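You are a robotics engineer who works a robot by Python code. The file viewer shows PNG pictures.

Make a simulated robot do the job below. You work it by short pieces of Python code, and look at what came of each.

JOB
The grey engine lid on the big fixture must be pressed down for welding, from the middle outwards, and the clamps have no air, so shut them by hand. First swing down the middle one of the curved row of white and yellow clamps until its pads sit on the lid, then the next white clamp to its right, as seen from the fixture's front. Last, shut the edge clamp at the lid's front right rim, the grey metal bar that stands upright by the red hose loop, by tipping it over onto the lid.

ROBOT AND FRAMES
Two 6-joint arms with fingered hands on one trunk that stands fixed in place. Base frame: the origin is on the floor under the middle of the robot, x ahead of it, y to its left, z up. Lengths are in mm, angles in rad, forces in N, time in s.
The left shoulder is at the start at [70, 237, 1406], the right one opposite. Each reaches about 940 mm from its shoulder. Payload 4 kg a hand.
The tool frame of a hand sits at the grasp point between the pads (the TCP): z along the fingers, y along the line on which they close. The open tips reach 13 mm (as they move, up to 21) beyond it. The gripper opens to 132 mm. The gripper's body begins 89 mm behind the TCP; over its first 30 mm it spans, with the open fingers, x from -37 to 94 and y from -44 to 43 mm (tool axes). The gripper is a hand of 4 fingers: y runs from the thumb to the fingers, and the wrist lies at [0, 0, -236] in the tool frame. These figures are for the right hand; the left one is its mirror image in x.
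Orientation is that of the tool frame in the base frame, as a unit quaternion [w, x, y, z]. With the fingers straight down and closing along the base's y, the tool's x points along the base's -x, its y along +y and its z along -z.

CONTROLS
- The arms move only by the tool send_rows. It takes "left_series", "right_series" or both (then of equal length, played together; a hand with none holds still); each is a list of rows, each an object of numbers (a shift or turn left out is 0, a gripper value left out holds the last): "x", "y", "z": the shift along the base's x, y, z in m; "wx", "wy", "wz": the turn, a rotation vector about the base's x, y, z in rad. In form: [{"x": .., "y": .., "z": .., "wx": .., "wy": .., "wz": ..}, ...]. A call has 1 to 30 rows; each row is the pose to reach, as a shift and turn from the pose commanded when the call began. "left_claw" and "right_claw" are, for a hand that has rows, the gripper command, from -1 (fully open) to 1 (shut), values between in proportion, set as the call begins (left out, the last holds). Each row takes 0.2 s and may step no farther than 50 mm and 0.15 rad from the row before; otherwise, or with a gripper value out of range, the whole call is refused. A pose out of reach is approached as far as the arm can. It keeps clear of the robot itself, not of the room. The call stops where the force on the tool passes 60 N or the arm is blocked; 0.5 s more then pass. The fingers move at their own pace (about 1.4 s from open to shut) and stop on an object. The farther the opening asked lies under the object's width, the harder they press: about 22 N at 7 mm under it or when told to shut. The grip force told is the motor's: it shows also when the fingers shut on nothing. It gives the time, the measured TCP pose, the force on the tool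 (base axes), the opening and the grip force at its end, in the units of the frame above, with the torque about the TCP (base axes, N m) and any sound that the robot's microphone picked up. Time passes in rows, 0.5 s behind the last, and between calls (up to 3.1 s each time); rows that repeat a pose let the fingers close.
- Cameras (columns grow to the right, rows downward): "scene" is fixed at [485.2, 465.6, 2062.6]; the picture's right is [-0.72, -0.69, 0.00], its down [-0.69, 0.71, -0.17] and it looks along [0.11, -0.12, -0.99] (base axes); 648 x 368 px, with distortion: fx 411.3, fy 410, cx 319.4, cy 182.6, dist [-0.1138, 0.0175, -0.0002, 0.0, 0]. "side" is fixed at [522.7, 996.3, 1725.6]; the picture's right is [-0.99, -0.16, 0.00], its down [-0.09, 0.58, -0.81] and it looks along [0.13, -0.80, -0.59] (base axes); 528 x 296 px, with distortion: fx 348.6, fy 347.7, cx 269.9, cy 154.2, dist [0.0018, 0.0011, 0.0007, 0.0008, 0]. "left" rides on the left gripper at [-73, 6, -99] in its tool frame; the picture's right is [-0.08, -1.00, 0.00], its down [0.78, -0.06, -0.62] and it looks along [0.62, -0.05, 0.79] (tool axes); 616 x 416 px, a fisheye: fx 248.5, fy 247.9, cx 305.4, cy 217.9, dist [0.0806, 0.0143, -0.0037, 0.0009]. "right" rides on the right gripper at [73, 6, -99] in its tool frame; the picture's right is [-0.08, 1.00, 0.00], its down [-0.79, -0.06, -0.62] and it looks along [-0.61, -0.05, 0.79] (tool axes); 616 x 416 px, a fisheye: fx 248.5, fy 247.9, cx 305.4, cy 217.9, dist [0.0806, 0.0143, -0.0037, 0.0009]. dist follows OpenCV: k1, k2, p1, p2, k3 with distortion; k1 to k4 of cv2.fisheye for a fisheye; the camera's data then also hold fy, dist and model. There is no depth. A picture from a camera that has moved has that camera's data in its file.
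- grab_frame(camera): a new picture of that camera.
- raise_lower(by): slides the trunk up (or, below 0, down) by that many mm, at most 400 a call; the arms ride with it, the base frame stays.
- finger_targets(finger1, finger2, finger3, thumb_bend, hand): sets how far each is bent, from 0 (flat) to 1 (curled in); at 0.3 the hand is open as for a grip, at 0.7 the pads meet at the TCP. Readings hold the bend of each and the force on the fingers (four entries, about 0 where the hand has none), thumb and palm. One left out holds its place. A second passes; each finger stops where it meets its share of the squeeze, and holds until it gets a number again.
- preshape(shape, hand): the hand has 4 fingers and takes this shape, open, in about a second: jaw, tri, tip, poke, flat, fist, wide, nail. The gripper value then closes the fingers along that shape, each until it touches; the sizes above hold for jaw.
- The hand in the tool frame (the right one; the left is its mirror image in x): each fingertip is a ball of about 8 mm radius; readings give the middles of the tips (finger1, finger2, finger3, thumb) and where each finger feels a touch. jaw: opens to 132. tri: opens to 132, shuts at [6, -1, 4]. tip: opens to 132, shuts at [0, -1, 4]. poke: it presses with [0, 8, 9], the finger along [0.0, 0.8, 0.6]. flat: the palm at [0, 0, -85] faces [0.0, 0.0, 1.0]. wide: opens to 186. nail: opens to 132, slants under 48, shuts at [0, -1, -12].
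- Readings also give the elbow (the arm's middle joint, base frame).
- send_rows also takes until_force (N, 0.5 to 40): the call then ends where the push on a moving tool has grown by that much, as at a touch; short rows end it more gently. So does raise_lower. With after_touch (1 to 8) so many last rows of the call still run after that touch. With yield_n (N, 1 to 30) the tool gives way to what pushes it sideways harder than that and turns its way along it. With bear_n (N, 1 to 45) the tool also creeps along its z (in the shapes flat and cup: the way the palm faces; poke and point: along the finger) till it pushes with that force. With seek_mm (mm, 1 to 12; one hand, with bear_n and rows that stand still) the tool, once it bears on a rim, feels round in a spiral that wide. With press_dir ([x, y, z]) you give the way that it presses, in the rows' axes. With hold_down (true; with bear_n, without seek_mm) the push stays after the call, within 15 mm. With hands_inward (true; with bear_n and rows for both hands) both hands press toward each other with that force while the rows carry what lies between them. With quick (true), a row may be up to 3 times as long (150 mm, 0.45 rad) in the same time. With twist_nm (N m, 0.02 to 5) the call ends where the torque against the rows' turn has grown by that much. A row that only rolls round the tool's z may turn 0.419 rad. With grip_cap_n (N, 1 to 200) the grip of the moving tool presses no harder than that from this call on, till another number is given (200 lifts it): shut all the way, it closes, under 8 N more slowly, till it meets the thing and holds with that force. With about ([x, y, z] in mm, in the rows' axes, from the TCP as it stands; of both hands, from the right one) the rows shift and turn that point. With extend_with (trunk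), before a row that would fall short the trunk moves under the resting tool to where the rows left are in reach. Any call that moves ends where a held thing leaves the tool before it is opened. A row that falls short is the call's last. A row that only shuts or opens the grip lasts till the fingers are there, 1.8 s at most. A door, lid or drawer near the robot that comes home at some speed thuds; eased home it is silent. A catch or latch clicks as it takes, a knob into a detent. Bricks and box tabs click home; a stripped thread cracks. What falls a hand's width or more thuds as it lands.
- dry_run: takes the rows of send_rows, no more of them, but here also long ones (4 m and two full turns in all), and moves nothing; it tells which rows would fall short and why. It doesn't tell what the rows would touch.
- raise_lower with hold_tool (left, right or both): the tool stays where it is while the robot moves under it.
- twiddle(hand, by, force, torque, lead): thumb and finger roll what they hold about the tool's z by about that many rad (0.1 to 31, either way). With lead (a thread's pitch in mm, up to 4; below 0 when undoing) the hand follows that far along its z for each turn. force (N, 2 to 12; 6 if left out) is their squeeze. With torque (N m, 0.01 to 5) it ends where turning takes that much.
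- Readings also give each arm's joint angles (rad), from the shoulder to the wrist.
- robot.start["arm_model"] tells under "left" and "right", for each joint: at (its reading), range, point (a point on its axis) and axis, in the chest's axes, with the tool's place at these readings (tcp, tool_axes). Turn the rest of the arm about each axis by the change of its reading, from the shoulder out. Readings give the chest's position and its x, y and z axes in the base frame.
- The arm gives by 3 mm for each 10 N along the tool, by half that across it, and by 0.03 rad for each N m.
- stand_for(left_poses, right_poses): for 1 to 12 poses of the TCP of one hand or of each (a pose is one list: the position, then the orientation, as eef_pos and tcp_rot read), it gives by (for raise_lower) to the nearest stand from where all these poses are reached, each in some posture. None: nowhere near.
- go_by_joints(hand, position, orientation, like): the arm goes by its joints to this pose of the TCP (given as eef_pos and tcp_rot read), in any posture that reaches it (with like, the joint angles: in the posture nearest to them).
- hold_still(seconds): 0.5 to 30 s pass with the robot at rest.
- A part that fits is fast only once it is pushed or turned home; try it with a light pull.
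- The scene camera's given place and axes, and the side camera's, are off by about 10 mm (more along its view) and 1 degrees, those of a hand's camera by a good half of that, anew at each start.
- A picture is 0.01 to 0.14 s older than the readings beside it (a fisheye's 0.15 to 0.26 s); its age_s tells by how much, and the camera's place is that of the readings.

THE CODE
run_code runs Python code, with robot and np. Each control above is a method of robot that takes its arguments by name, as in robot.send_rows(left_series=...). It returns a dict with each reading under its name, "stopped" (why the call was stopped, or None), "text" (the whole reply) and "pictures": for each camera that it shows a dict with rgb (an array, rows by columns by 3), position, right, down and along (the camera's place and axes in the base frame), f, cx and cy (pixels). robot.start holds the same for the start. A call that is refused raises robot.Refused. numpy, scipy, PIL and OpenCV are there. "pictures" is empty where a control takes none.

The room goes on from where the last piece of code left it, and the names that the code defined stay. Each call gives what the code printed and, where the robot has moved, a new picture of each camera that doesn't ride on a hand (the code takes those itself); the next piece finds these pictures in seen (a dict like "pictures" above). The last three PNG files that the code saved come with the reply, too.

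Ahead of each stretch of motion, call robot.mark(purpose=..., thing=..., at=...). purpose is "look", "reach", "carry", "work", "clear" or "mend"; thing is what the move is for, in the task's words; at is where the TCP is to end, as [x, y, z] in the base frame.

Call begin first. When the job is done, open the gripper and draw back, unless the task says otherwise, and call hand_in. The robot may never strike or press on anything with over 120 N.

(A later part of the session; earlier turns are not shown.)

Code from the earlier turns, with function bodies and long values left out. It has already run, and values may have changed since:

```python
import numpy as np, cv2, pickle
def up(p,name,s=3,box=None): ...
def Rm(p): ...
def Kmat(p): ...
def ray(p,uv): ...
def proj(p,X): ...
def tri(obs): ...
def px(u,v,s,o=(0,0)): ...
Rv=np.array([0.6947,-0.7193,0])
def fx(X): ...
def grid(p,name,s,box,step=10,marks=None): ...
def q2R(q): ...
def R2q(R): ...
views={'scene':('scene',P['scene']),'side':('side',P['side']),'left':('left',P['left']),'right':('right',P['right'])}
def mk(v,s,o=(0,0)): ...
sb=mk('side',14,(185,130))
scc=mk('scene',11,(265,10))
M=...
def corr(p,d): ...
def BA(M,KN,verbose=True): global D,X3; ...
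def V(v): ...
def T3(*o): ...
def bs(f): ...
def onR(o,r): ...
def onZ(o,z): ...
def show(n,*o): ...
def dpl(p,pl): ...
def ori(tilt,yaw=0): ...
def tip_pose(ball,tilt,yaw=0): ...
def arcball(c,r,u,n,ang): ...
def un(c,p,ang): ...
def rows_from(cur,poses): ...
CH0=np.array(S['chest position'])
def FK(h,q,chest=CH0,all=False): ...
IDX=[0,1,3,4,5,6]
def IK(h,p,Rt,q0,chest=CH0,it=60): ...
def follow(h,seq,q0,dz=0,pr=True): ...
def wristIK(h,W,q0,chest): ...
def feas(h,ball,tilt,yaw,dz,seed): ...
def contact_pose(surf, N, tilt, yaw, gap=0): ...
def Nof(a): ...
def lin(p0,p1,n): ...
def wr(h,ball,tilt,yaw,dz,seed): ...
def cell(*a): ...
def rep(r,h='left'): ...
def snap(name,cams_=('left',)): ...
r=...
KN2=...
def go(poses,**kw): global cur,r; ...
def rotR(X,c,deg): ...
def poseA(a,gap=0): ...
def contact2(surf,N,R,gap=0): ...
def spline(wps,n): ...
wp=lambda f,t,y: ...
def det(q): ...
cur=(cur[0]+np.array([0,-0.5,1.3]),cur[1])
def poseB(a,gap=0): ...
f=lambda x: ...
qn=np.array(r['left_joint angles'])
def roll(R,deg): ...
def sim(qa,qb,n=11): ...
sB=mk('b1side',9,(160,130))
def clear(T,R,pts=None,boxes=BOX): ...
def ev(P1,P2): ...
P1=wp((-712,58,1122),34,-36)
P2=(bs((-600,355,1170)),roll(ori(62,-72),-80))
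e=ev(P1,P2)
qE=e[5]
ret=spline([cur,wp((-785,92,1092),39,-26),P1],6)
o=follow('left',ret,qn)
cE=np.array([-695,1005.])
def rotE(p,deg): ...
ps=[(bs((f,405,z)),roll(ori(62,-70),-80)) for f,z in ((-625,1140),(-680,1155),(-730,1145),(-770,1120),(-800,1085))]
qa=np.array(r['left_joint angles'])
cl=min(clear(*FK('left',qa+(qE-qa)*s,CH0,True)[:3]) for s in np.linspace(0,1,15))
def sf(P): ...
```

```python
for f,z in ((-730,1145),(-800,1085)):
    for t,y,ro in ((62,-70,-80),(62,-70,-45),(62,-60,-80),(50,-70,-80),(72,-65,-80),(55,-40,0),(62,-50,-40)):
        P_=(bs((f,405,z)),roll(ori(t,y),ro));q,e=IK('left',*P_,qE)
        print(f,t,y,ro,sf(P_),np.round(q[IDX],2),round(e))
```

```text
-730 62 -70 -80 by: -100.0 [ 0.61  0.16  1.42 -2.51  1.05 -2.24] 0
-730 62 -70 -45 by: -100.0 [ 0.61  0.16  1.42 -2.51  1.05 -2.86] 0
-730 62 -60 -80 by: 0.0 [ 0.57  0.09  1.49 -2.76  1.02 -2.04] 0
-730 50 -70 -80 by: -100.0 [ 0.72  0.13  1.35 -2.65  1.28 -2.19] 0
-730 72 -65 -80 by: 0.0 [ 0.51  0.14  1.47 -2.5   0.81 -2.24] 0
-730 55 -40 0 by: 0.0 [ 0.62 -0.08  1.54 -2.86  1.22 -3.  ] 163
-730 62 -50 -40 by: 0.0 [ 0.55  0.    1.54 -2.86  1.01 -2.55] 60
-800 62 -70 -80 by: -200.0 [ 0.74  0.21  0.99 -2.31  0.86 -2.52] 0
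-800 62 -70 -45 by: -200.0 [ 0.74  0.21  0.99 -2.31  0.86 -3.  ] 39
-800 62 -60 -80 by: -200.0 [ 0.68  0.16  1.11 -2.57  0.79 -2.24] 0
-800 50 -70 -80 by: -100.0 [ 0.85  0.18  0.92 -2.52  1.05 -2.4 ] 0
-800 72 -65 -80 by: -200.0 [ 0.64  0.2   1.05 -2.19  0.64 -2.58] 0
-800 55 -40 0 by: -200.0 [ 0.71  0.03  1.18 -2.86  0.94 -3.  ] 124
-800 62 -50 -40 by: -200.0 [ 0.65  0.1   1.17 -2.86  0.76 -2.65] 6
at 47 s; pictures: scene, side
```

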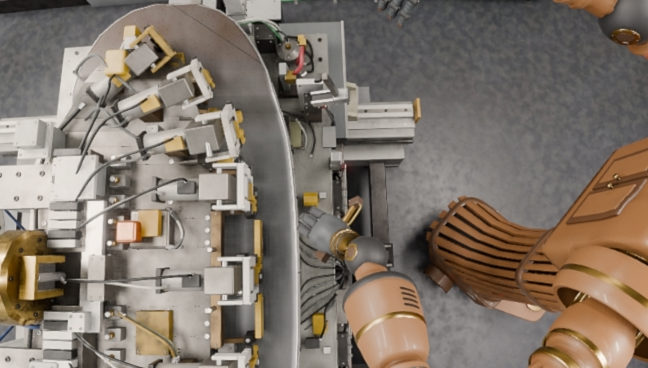

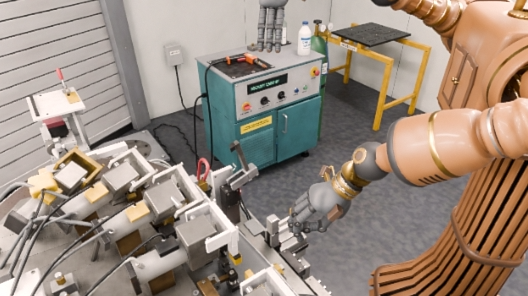

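```python
cands=[(bs((-610,320,1200)),roll(ori(60,-68),-70)),(bs((-650,240,1165)),roll(ori(55,-60),-50)),(bs((-680,170,1150)),roll(ori(50,-52),-35)),(bs((-700,110,1140)),roll(ori(44,-45),-20))]
robot.mark(purpose='reach',thing='edge clamp: the upright grey bar by the red hose loop',at=[float(v) for v in bs((-625,405,1140))])
for P_ in cands:
    qb,e=IK('left',*P_,[0.2,0.5,0,2.0,-2.5,1.2,-2.0])
    cl=min(clear(*FK('left',qa+(qb-qa)*s,CH0,True)[:3]) for s in np.linspace(0,1,15))
    print(np.round(fx(P_[0])),np.round(qb[IDX],2),round(e,1),round(det(qb)),'clear',round(cl))
    if e>1 or cl<40: continue
    try:
        r=robot.go_by_joints(hand='left',position=[float(v) for v in P_[0]],orientation=[float(v) for v in R2q(P_[1])],like=[float(v) for v in qb])
        rep(r);cur=P_
        snap('e1',('left','side','scene'))
        up(views['e1left'][1],'a.png',3)
        break
    except robot.Refused as ex: print('refused',ex)
```

```text
[-610.  320. 1200.] [ 0.35  0.18  2.06 -2.63  1.38 -2.12] 0.0 26 clear 60
refused it found no way there; nothing moved
[-650.  240. 1165.] [ 0.24  0.46  2.1  -2.56  1.31 -2.25] 0.1 22 clear 64
refused it found no way there; nothing moved
[-680.  170. 1150.] [ 0.14  0.73  2.12 -2.49  1.25 -2.28] 0.0 18 clear 65
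stopped None t 51.8 tcp [-680.4  168.9 1150.1] F [0.5 0.5 0.1] q [0.145, 0.731, 0.0, 2.119, -2.491, 1.258, -2.286] chest [1.0, 0.6, 1405.9]
    left_force: [0.0, -0.7, 0.1]
    left_ft_torque: [0.03, 0.01, -0.01]
    left_grip_width: 0.0
    left_grasp_force: 22.6
    left_bend: [0.76, 0.67, 0.76, 0.74]
    left_finger forces: [0.0, 0.0, 0.0, 0.0, 0.1, 0.0]
    left_fingertips: [[-22.9, -6.1, 1.3], [-0.2, 10.6, 8.5], [22.5, -5.0, 1.4], [-0.2, 1.9, -1.0]]
at 53 s; pictures: scene, side, a.png
```

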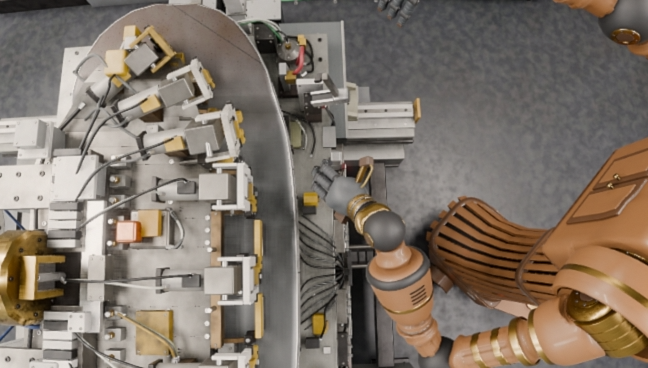

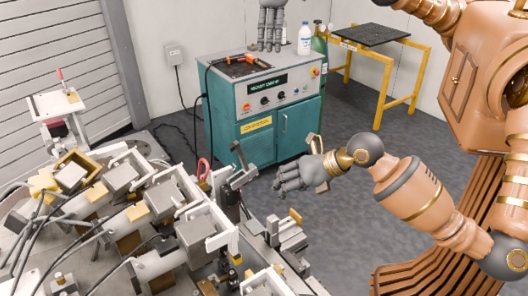

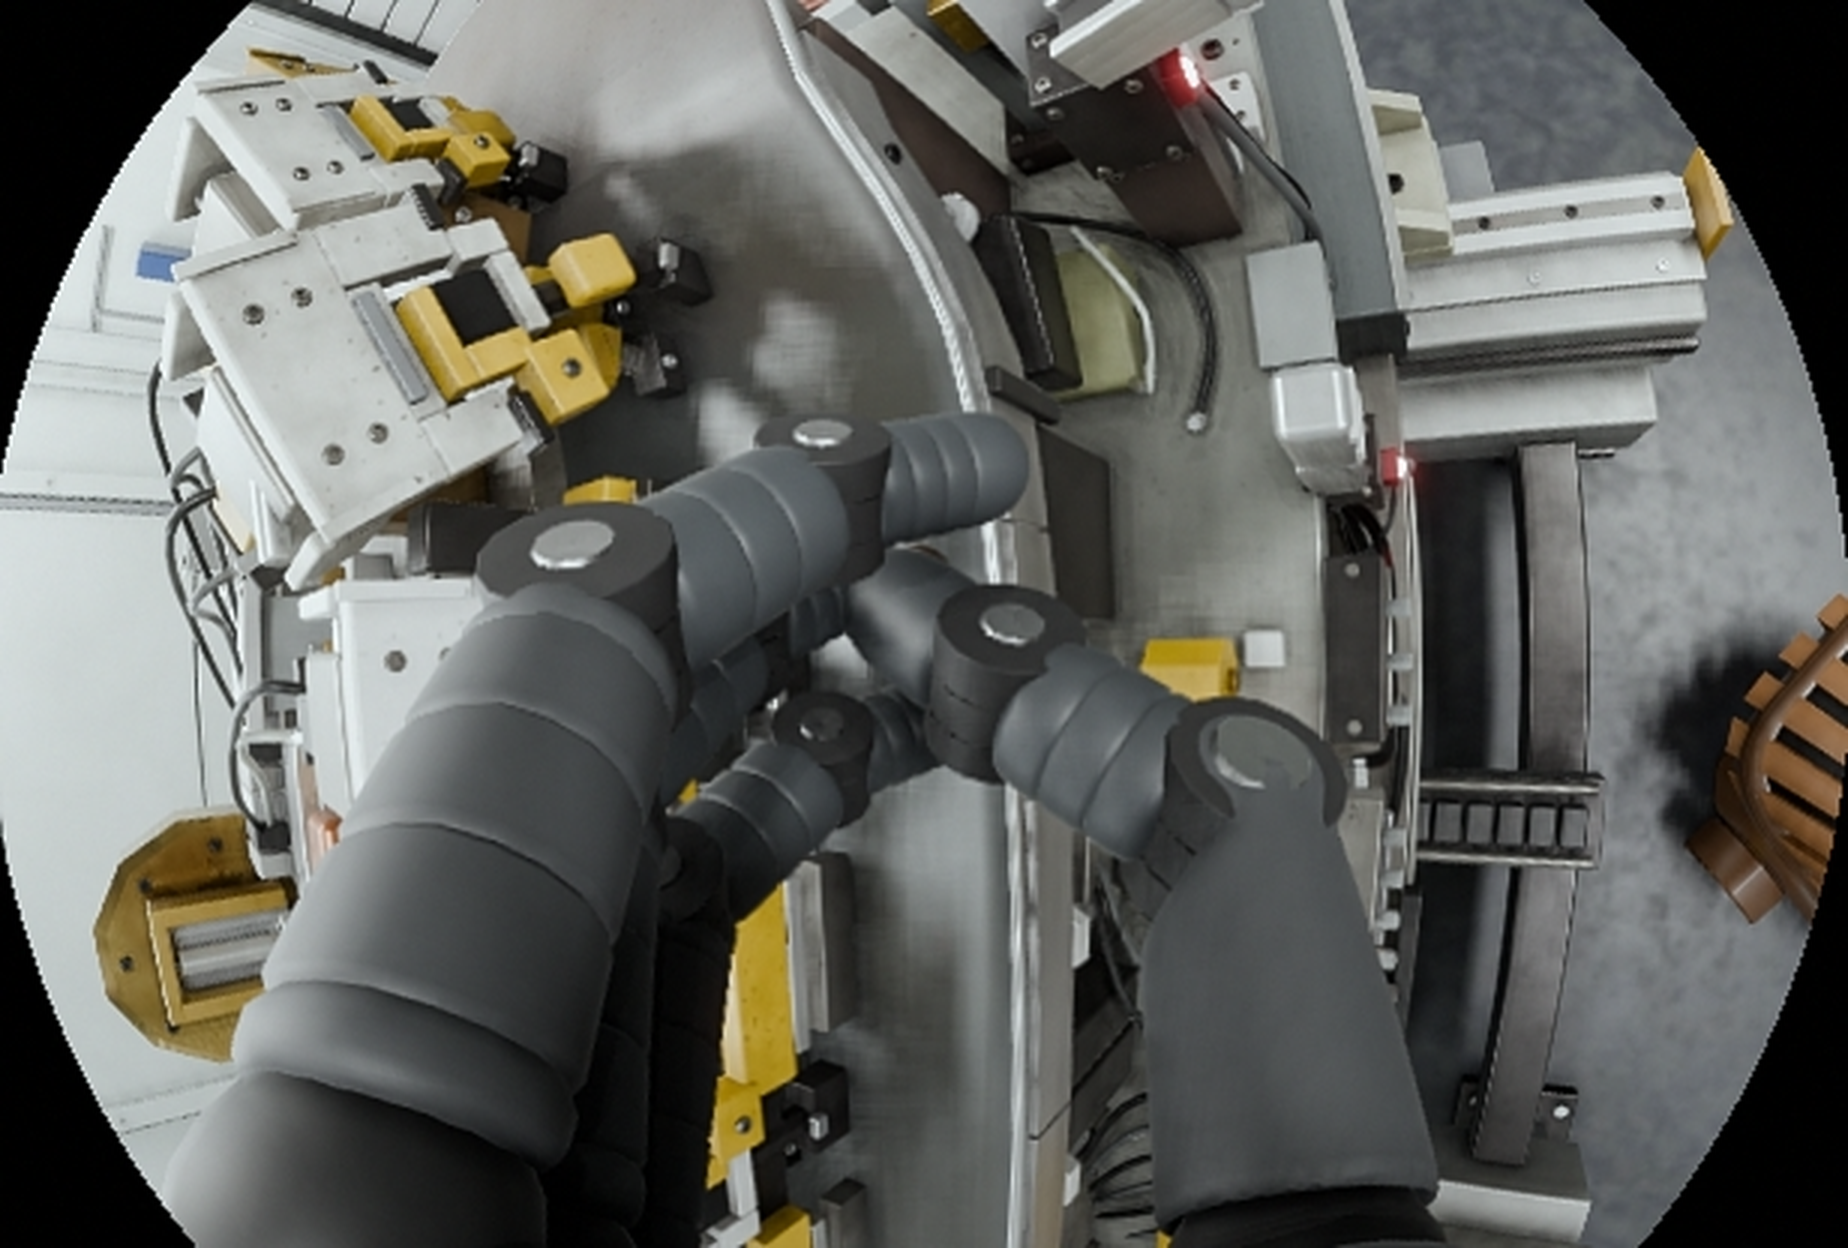

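```python
e1=mk('e1left',3)
for k,o in {'sl1':e1(1484,223),'sl2':e1(1570,211),'sl3':e1(1658,203),'cable':e1(1196,423),'sq':e1(1264,649)}.items():
    print(k,np.round(proj(V('e1left'),X3[k])[0]-o[1],1));M[k].append(o)
M['es1']=[scc(455,938),e1(1040,42),sB(563,510)];M['es2']=[scc(453,1031),e1(1041,85),sB(598,545)]
BA(M,KN2,False)
for k in ['bartop','es1','es2','plscr','Ayel','Byel']: print(k,np.round(fx(X3[k]),1),[np.round(proj(V(v),X3[k])[0]-uv,1).tolist() for v,uv in M[k]])
show('brk near end top',scc(503,1018),sb(638,768),e1(1055,55))
show('brk near end bottom',sb(675,840),e1(1100,86))
path=lin(cur,ps[0],4)+ps[1:]
print(robot.dry_run(left_series=rows_from(cur,path))['text'])
_=follow('left',path,r['left_joint angles'])
```

```text
sl1 [-1.  -1.1]
sl2 [-1.  -0.9]
sl3 [-1.9 -1.1]
cable [ 0.8 -2.7]
sq [-0.4 -4. ]
scene [-3.6  1.8  1.4] [ 0.59  0.62 -0.84]
side [-7.  -7.2  4.1] [ 0.31 -0.14  0.14]
left [2.1 3.6 7.3] [ 1.03  0.03 -0.56]
right [-1.   2.6 -3.3] [-0.17 -0.42 -0.1 ]
bartop [-671.3  396.  1153.7] [[0.0, 0.4], [0.0, -0.2], [-0.1, 0.2]]
es1 [-721.8  411.4  996.2] [[-0.1, -0.0], [0.0, -0.0], [0.1, -0.0]]
es2 [-722.   386.1  998.6] [[-0.0, -0.0], [0.0, -0.0], [0.0, 0.0]]
plscr [-737.   422.6 1035.6] [[-0.0, -0.0], [0.0, 0.0]]
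Ayel [-783.4  -32.1 1191.6] [[0.2, -0.3], [-0.0, 0.1], [-0.1, 0.1]]
Byel [-795.7  100.  1204.8] [[0.1, 0.1], [-0.1, -0.0]]
brk near end top [-708.  383. 1016.] [[0.4, -0.1], [0.0, 0.3], [-0.9, -0.4]]
brk near end bottom [-700.  383.  991.] [[0.2, 0.3], [-0.4, -0.8]]
every row is in reach
left fingertips at the last pose, as now bent (base frame): [[862.0, 251.0, 1104.0], [869.0, 271.0, 1083.0], [847.0, 267.0, 1064.0], [857.0, 267.0, 1086.0]]
[-666.  229. 1148.] [ 0.24  0.48  2.05 -2.56  1.32 -2.29] 0.0 elbow [-408. -167. 1105.]
[-653.  288. 1145.] [ 0.31  0.28  1.97 -2.63  1.32 -2.26] 0.2 elbow [-382. -100. 1088.]
[-639.  346. 1142.] [ 0.36  0.12  1.87 -2.68  1.26 -2.22] 0.1 elbow [-358.  -46. 1084.]
[-625.  405. 1140.] [ 0.41 -0.01  1.75 -2.71  1.16 -2.16] 0.1 elbow [-3.360e+02 -1.000e+00  1.089e+03]
[-680.  405. 1155.] [ 0.52  0.09  1.6  -2.61  1.13 -2.17] 0.1 elbow [-387.   -3. 1112.]
[-730.  405. 1145.] [ 0.61  0.16  1.42 -2.51  1.05 -2.24] 0.1 elbow [-419.   -4. 1133.]
[-770.  405. 1120.] [ 0.68  0.19  1.21 -2.41  0.96 -2.36] 0.1 elbow [-4.390e+02 -1.000e+00  1.151e+03]
[-800.  405. 1085.] [ 0.74  0.21  0.99 -2.31  0.86 -2.52] 0.1 elbow [-454.    5. 1168.]
at 55 s; pictures: scene, side
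```

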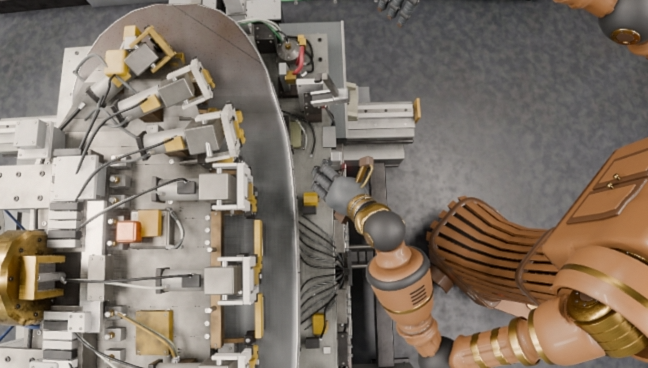

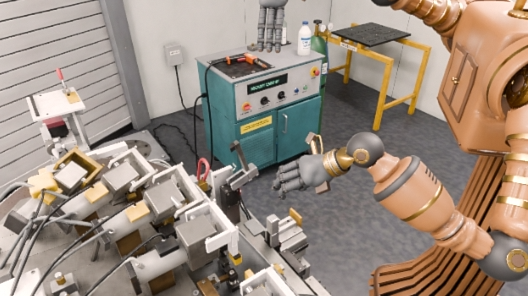

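```python
Tm=(np.array(r['left_eef_pos']),q2R(r['left_tcp_rot']))
def toolpt(o,x):
    p=V(o[0]);d=Tm[1].T@ray(p,o[1]);c=Tm[1].T@(p['position']-Tm[0]);return c+d*(x-c[0])/d[0]
for n,o,x in [('f1 mid',e1(572,545),-34),('f1 dist',e1(820,433),-33),('f3 dist',e1(822,722),13),('f3 mid',e1(668,865),12),('th dist',e1(1010,624),-10),('th mid',e1(1245,755),-11)]: print(n,np.round(toolpt(o,x)))
def chain(pts,rads):
    out=[]
    for (a,ra_),(b,rb) in zip(zip(pts[:-1],rads[:-1]),zip(pts[1:],rads[1:])):
        for s in np.linspace(0,1,7): out.append((np.array(a)+(np.array(b)-np.array(a))*s,ra_+(rb-ra_)*s))
    return out
FING={'f1':chain([(-23,36,-88),(-23,35,-33),(-23,15,-7),(-23,-5,1.5)],[11,10,9,8]),
'f3':chain([(23,36,-88),(23,35,-33),(23,15,-7),(23,-5,1.5)],[11,10,9,8]),
'f2':chain([(0,36,-88),(0,43,-33),(0,28,-4),(0,10.5,8)],[11,10,9,8]),
'th':chain([(0,-35,-85),(0,-44,-38),(0,-20,-13),(0,1,-1)],[12,11,9,8])}
cE=np.array([-687,1008.])
top=np.array([-671.3,1153.5]);Ub=np.array([-np.sin(np.radians(13.5)),np.cos(np.radians(13.5))]);Nb_=np.array([Ub[1],-Ub[0]])
def bar_d(X,deg):
    f=fx(X);p=rotE((f[0],f[2]),-deg)-top
    l=np.array([p@Nb_,f[1]-397.5,p@Ub]);lo=np.array([-7,-7.5,-120]);hi=np.array([7,7.5,0])
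    q=np.clip(l,lo,hi);return np.linalg.norm(l-q),q,l-q
def nearest(P_,deg):
    best=[]
    for n,ch in FING.items():
        b=min(((bar_d(P_[0]+P_[1]@c,deg)[0]-rad,i) for i,(c,rad) in enumerate(ch)));best.append((b[0],n,b[1]))
    return sorted(best)
def poseE(deg,gap=0,down=20,Rr=408,ro=None):
    R=roll(ori(60,-70),-72-16*min(deg,76)/76 if ro is None else ro)
    ref=np.array([23,5,-3.])
    def P(h):
        p=rotE(top-Ub*down+Nb_*h,deg);X=bs((p[0],0,p[1]))-R@ref;X=X+Rv*(Rr-X@Rv);return X,R
    h=60.
    for _ in range(25): h-=nearest(P(h),deg)[0][0]*0.9
    return P(h+gap)
for dg in (0,15,30,45,60,76):
    P_=poseE(dg,Rr=412,down=26);n=nearest(P_,dg);c=FING[n[0][1]][n[0][2]][0];b=bar_d(P_[0]+P_[1]@c,dg)
    print(dg,np.round(fx(P_[0])),[(round(a),b_,c_) for a,b_,c_ in n],np.round(b[1]),np.round(b[2]/b[0],2),'f3tip',np.round(fx(P_[0]+P_[1]@[23,-5,1.5])))
```

```text
f1 mid [-34.  30. -42.]
f1 dist [-33.  11. -13.]
f3 dist [ 13.  11. -15.]
f3 mid [ 12.  28. -43.]
th dist [-10. -15. -18.]
th mid [-11. -39. -42.]
0 [-632.  412. 1151.] [(0, 'f2', 13), (4, 'f3', 12), (23, 'th', 20), (25, 'f1', 12)] [7. 6. 0.] [0.93 0.   0.36] f3tip [-630.  401. 1130.]
15 [-673.  412. 1157.] [(0, 'f3', 13), (1, 'f2', 13), (20, 'th', 20), (26, 'f1', 13)] [  7.  -7. -18.] [1. 0. 0.] f3tip [-670.  402. 1135.]
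30 [-710.  412. 1154.] [(0, 'f3', 13), (6, 'f2', 15), (20, 'th', 20), (30, 'f1', 13)] [  7.  -7. -18.] [1. 0. 0.] f3tip [-706.  402. 1132.]
45 [-744.  412. 1141.] [(0, 'f3', 13), (10, 'f2', 16), (20, 'th', 20), (34, 'f1', 13)] [  7.  -7. -17.] [1. 0. 0.] f3tip [-739.  403. 1120.]
60 [-774.  412. 1120.] [(0, 'f3', 13), (13, 'f2', 17), (19, 'th', 20), (38, 'f1', 13)] [  7.  -7. -17.] [1. 0. 0.] f3tip [-768.  403. 1099.]
76 [-798.  412. 1094.] [(0, 'f3', 20), (19, 'f2', 20), (22, 'th', 20), (44, 'f1', 17)] [  7.   6. -34.] [1. 0. 0.] f3tip [-790.  404. 1073.]
at 55 s; pictures: none, as the robot has not moved
```

```python
pe=lambda d,g=0:poseE(d,g,down=28,Rr=414)
pre=pe(0,12)
path=spline([cur,(bs((-635,270,1150)),roll(ori(55,-61),-52)),(bs((-606,365,1148)),roll(ori(59,-68),-67)),pre],11)
print([round(nearest(P_,0)[0][0]) for P_ in path],np.round(fx(pre[0])))
d=robot.dry_run(left_series=rows_from(cur,path+[pe(a) for a in (0,15,30,45,60,76,84)]));print(d['text'])
if 'every row is in reach' in d['text']:
    robot.mark(purpose='reach',thing='edge clamp: the upright grey bar by the red hose loop',at=[float(v) for v in pre[0]])
    go(path)
    snap('e2',('left','side','scene'))
    grid(V('e2left'),'a.png',3,(0,0,616,416),step=50,marks=proj(V('e2left'),X3['bartop']))
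    grid(V('e2side'),'b.png',12,(185,100,320,205))
    grid(V('e2scene'),'c.png',10,(270,30,400,150))
```

```text
[182, 166, 145, 122, 99, 79, 58, 41, 25, 16, 12] [-619.  414. 1152.]
every row is in reach
left fingertips at the last pose, as now bent (base frame): [[874.0, 249.0, 1098.0], [877.0, 268.0, 1075.0], [854.0, 261.0, 1059.0], [866.0, 263.0, 1080.0]]
stopped None t 59.5 tcp [-619.3  413.3 1151.2] F [-0.4 -0.6  0. ] q [0.447, -0.042, 0.0, 1.747, -2.765, 1.223, -2.279] chest [2.7, -0.1, 1406.0]
    left_force: [-0.1, 0.7, 0.0]
    left_ft_torque: [-0.03, -0.03, -0.02]
    left_grip_width: 0.0
    left_grasp_force: 22.0
    left_bend: [0.76, 0.67, 0.76, 0.74]
    left_finger forces: [0.1, 0.1, 0.0, 0.0, 0.1, 0.1]
    left_fingertips: [[-22.9, -6.1, 1.3], [-0.2, 10.6, 8.5], [22.5, -5.0, 1.4], [-0.2, 1.9, -1.0]]
    left joints allow a turn about the tool's z of: [0.698, -5.236]
at 60 s; pictures: scene, side, a.png, b.png, c.png
```

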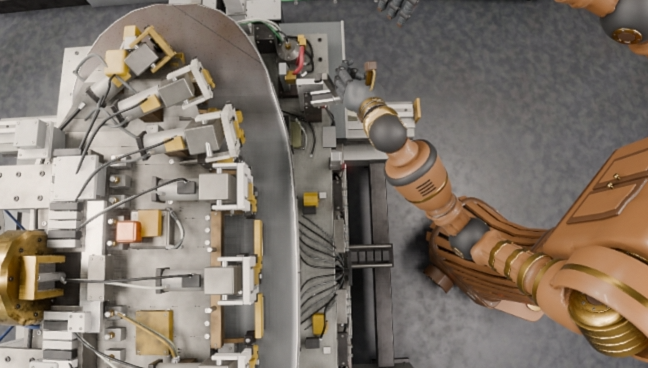

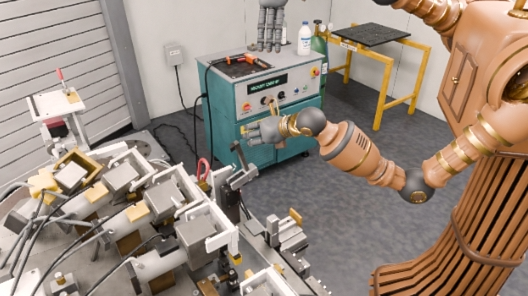

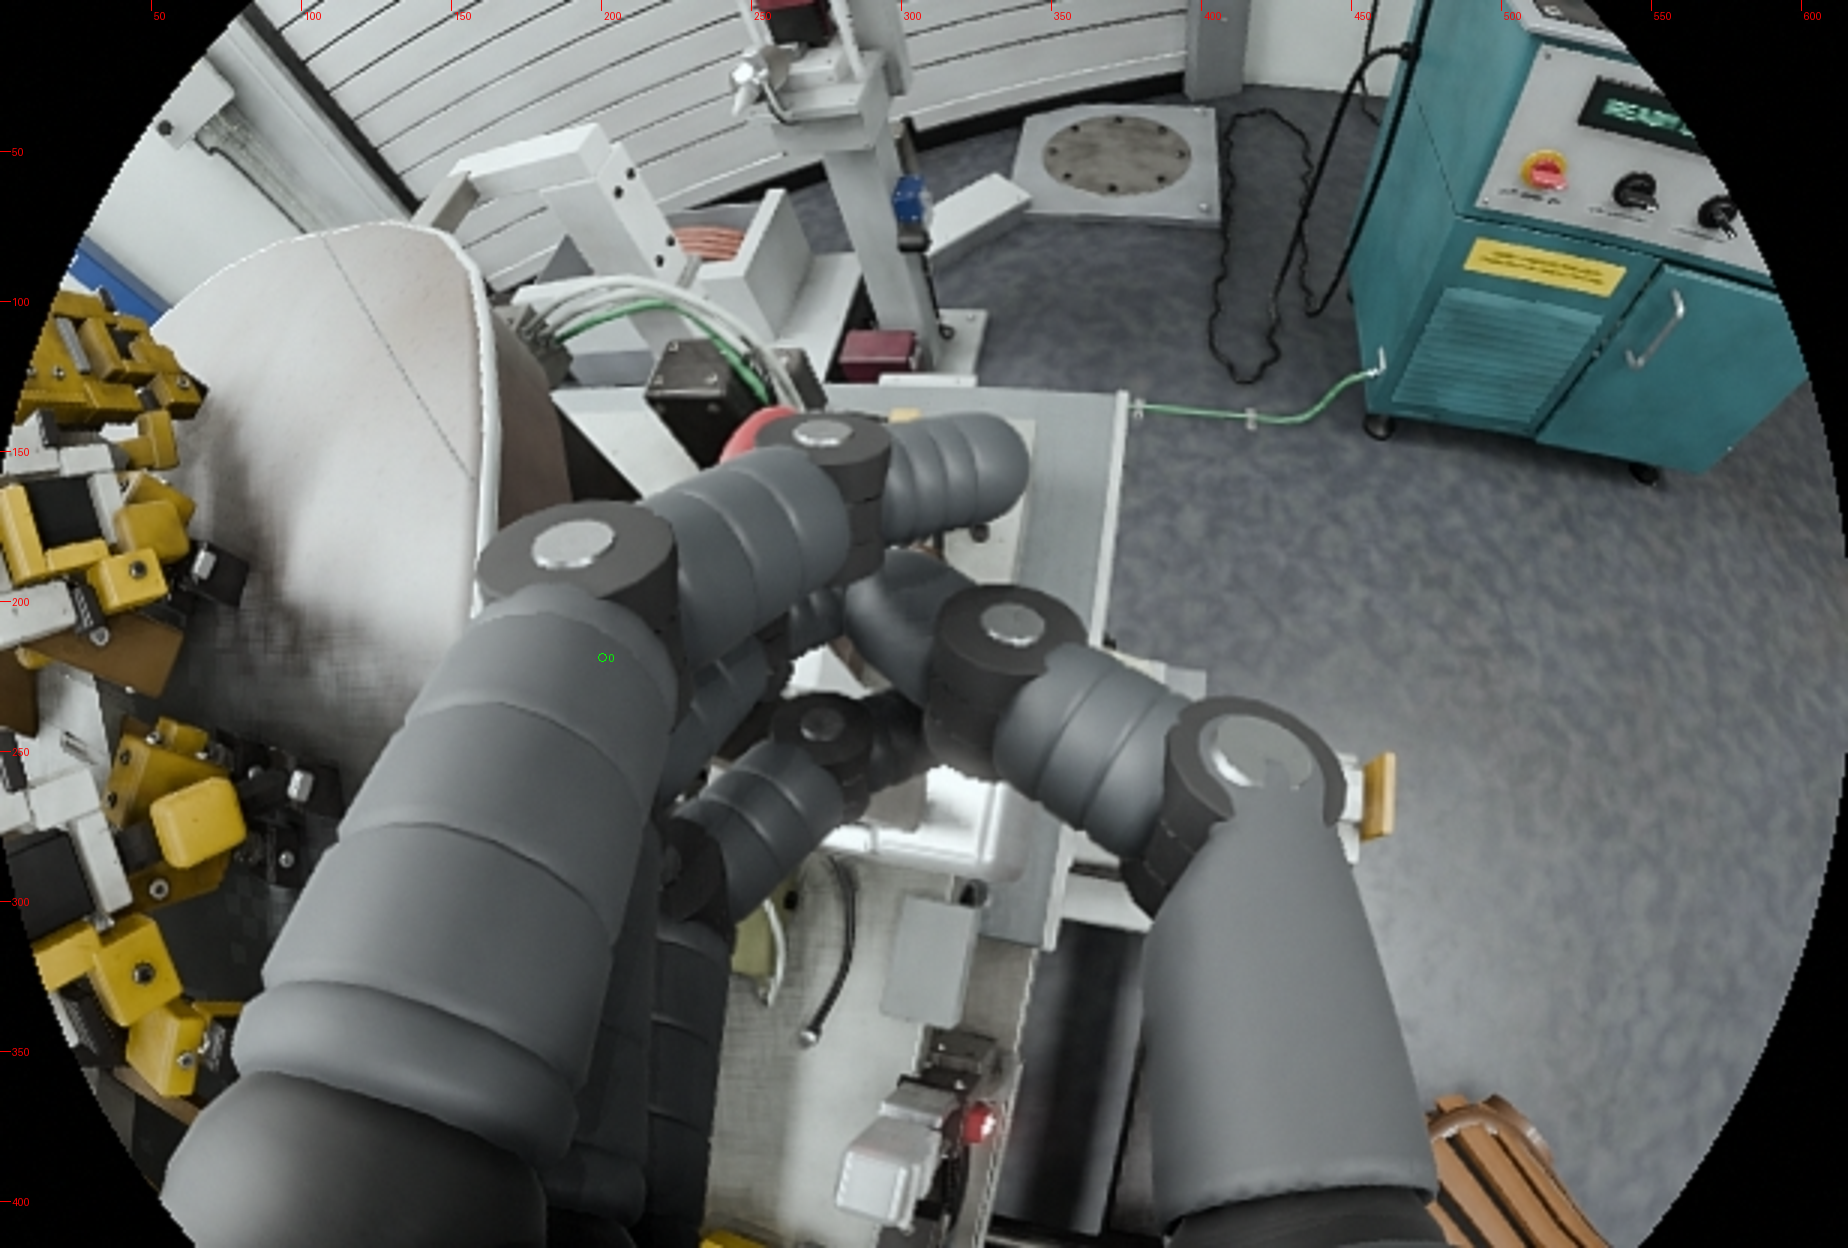

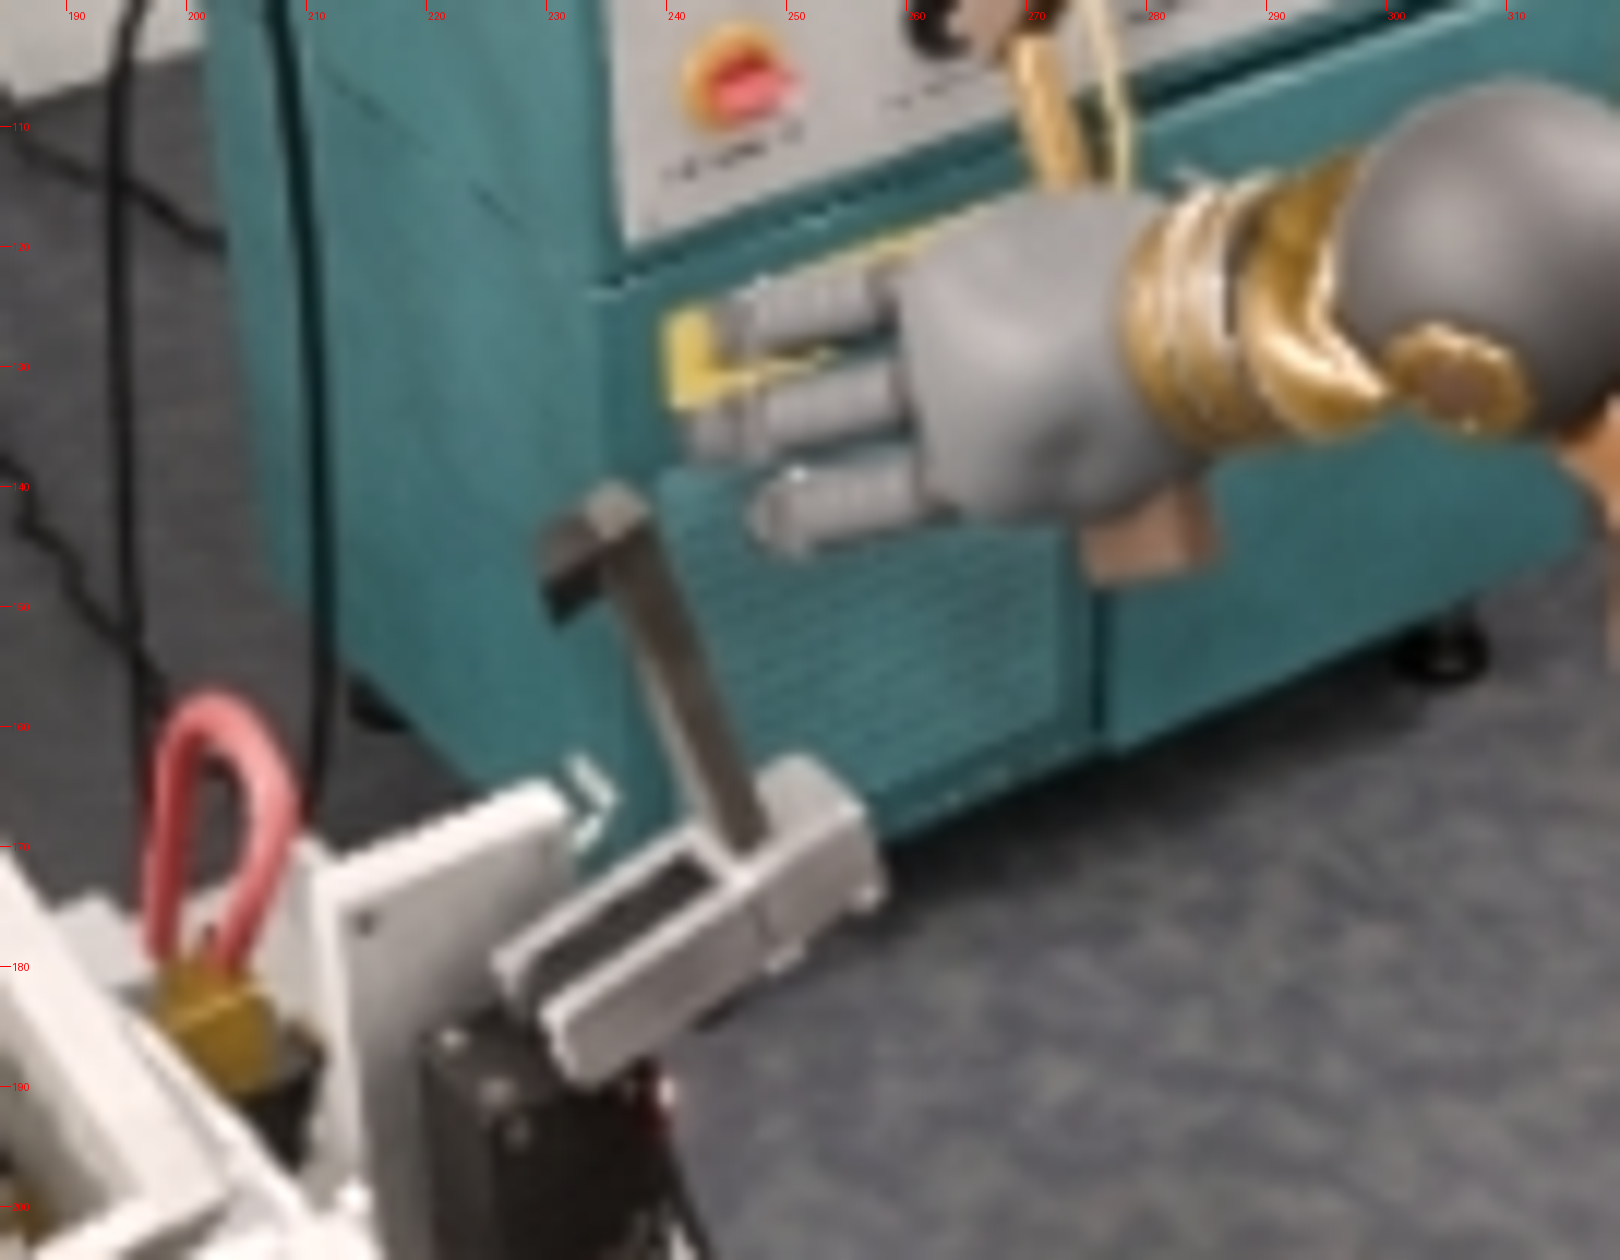

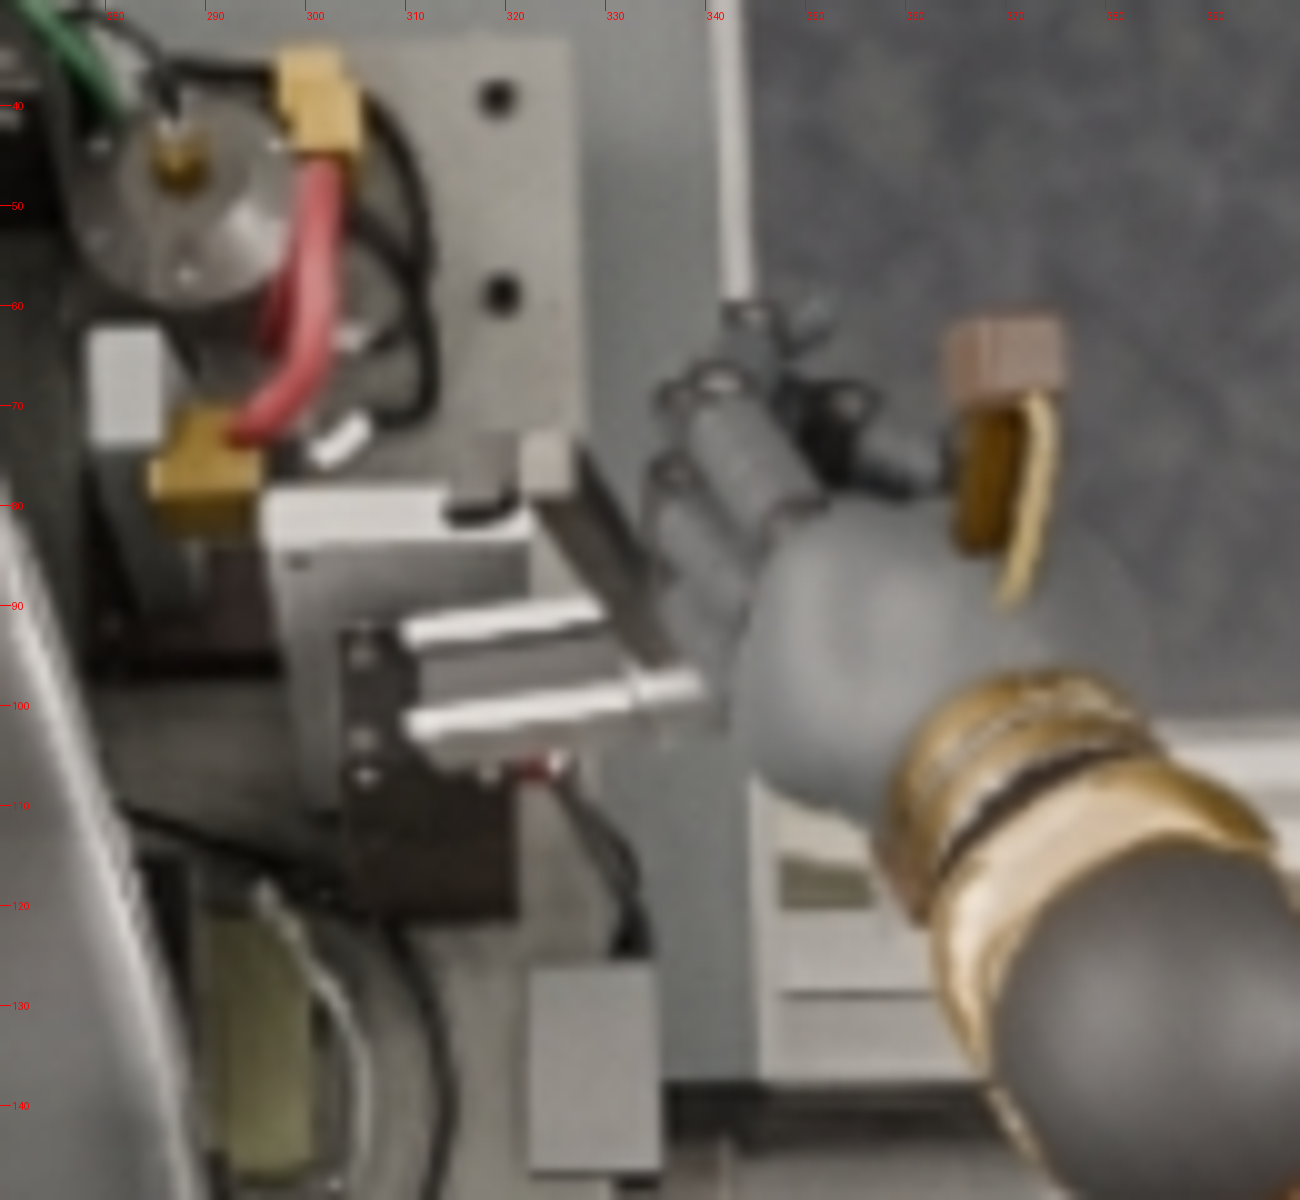

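```python
robot.mark(purpose='work',thing='edge clamp: tip the bar over onto the lid',at=[float(v) for v in pe(76)[0]])
go([pe(0,8),pe(0,4)]+[pe(a) for a in np.arange(0,43,2.0)],until_force=20)
snap('e3',('left','side','scene'))
up(views['e3left'][1],'a.png',3)
grid(V('e3side'),'b.png',12,(165,100,300,205))
grid(V('e3scene'),'c.png',10,(250,30,380,150))
```

```text
stopped None t 66.8 tcp [-736.4  413.4 1148.8] F [ 1.3 -0.3  6.6] q [0.658, 0.143, 0.0, 1.361, -2.545, 1.08, -2.227] chest [-1.0, -0.5, 1405.7]
    left_force: [-1.2, -0.7, 6.6]
    left_ft_torque: [0.13, 0.09, 0.04]
    left_grip_width: 0.0
    left_grasp_force: 22.1
    left_bend: [0.75, 0.67, 0.76, 0.74]
    left_finger forces: [0.0, 0.1, 6.1, 0.0, 0.0, 0.0]
    left_fingertips: [[-22.8, -3.9, 2.8], [-0.2, 10.6, 8.5], [22.9, -6.1, 0.1], [0.0, 0.5, -0.5]]
    left_touch: [-, -, [29.0, 15.7, -5.8], -]
    left joints allow a turn about the tool's z of: [0.698, -5.236]
at 68 s; pictures: scene, side, a.png, b.png, c.png
```

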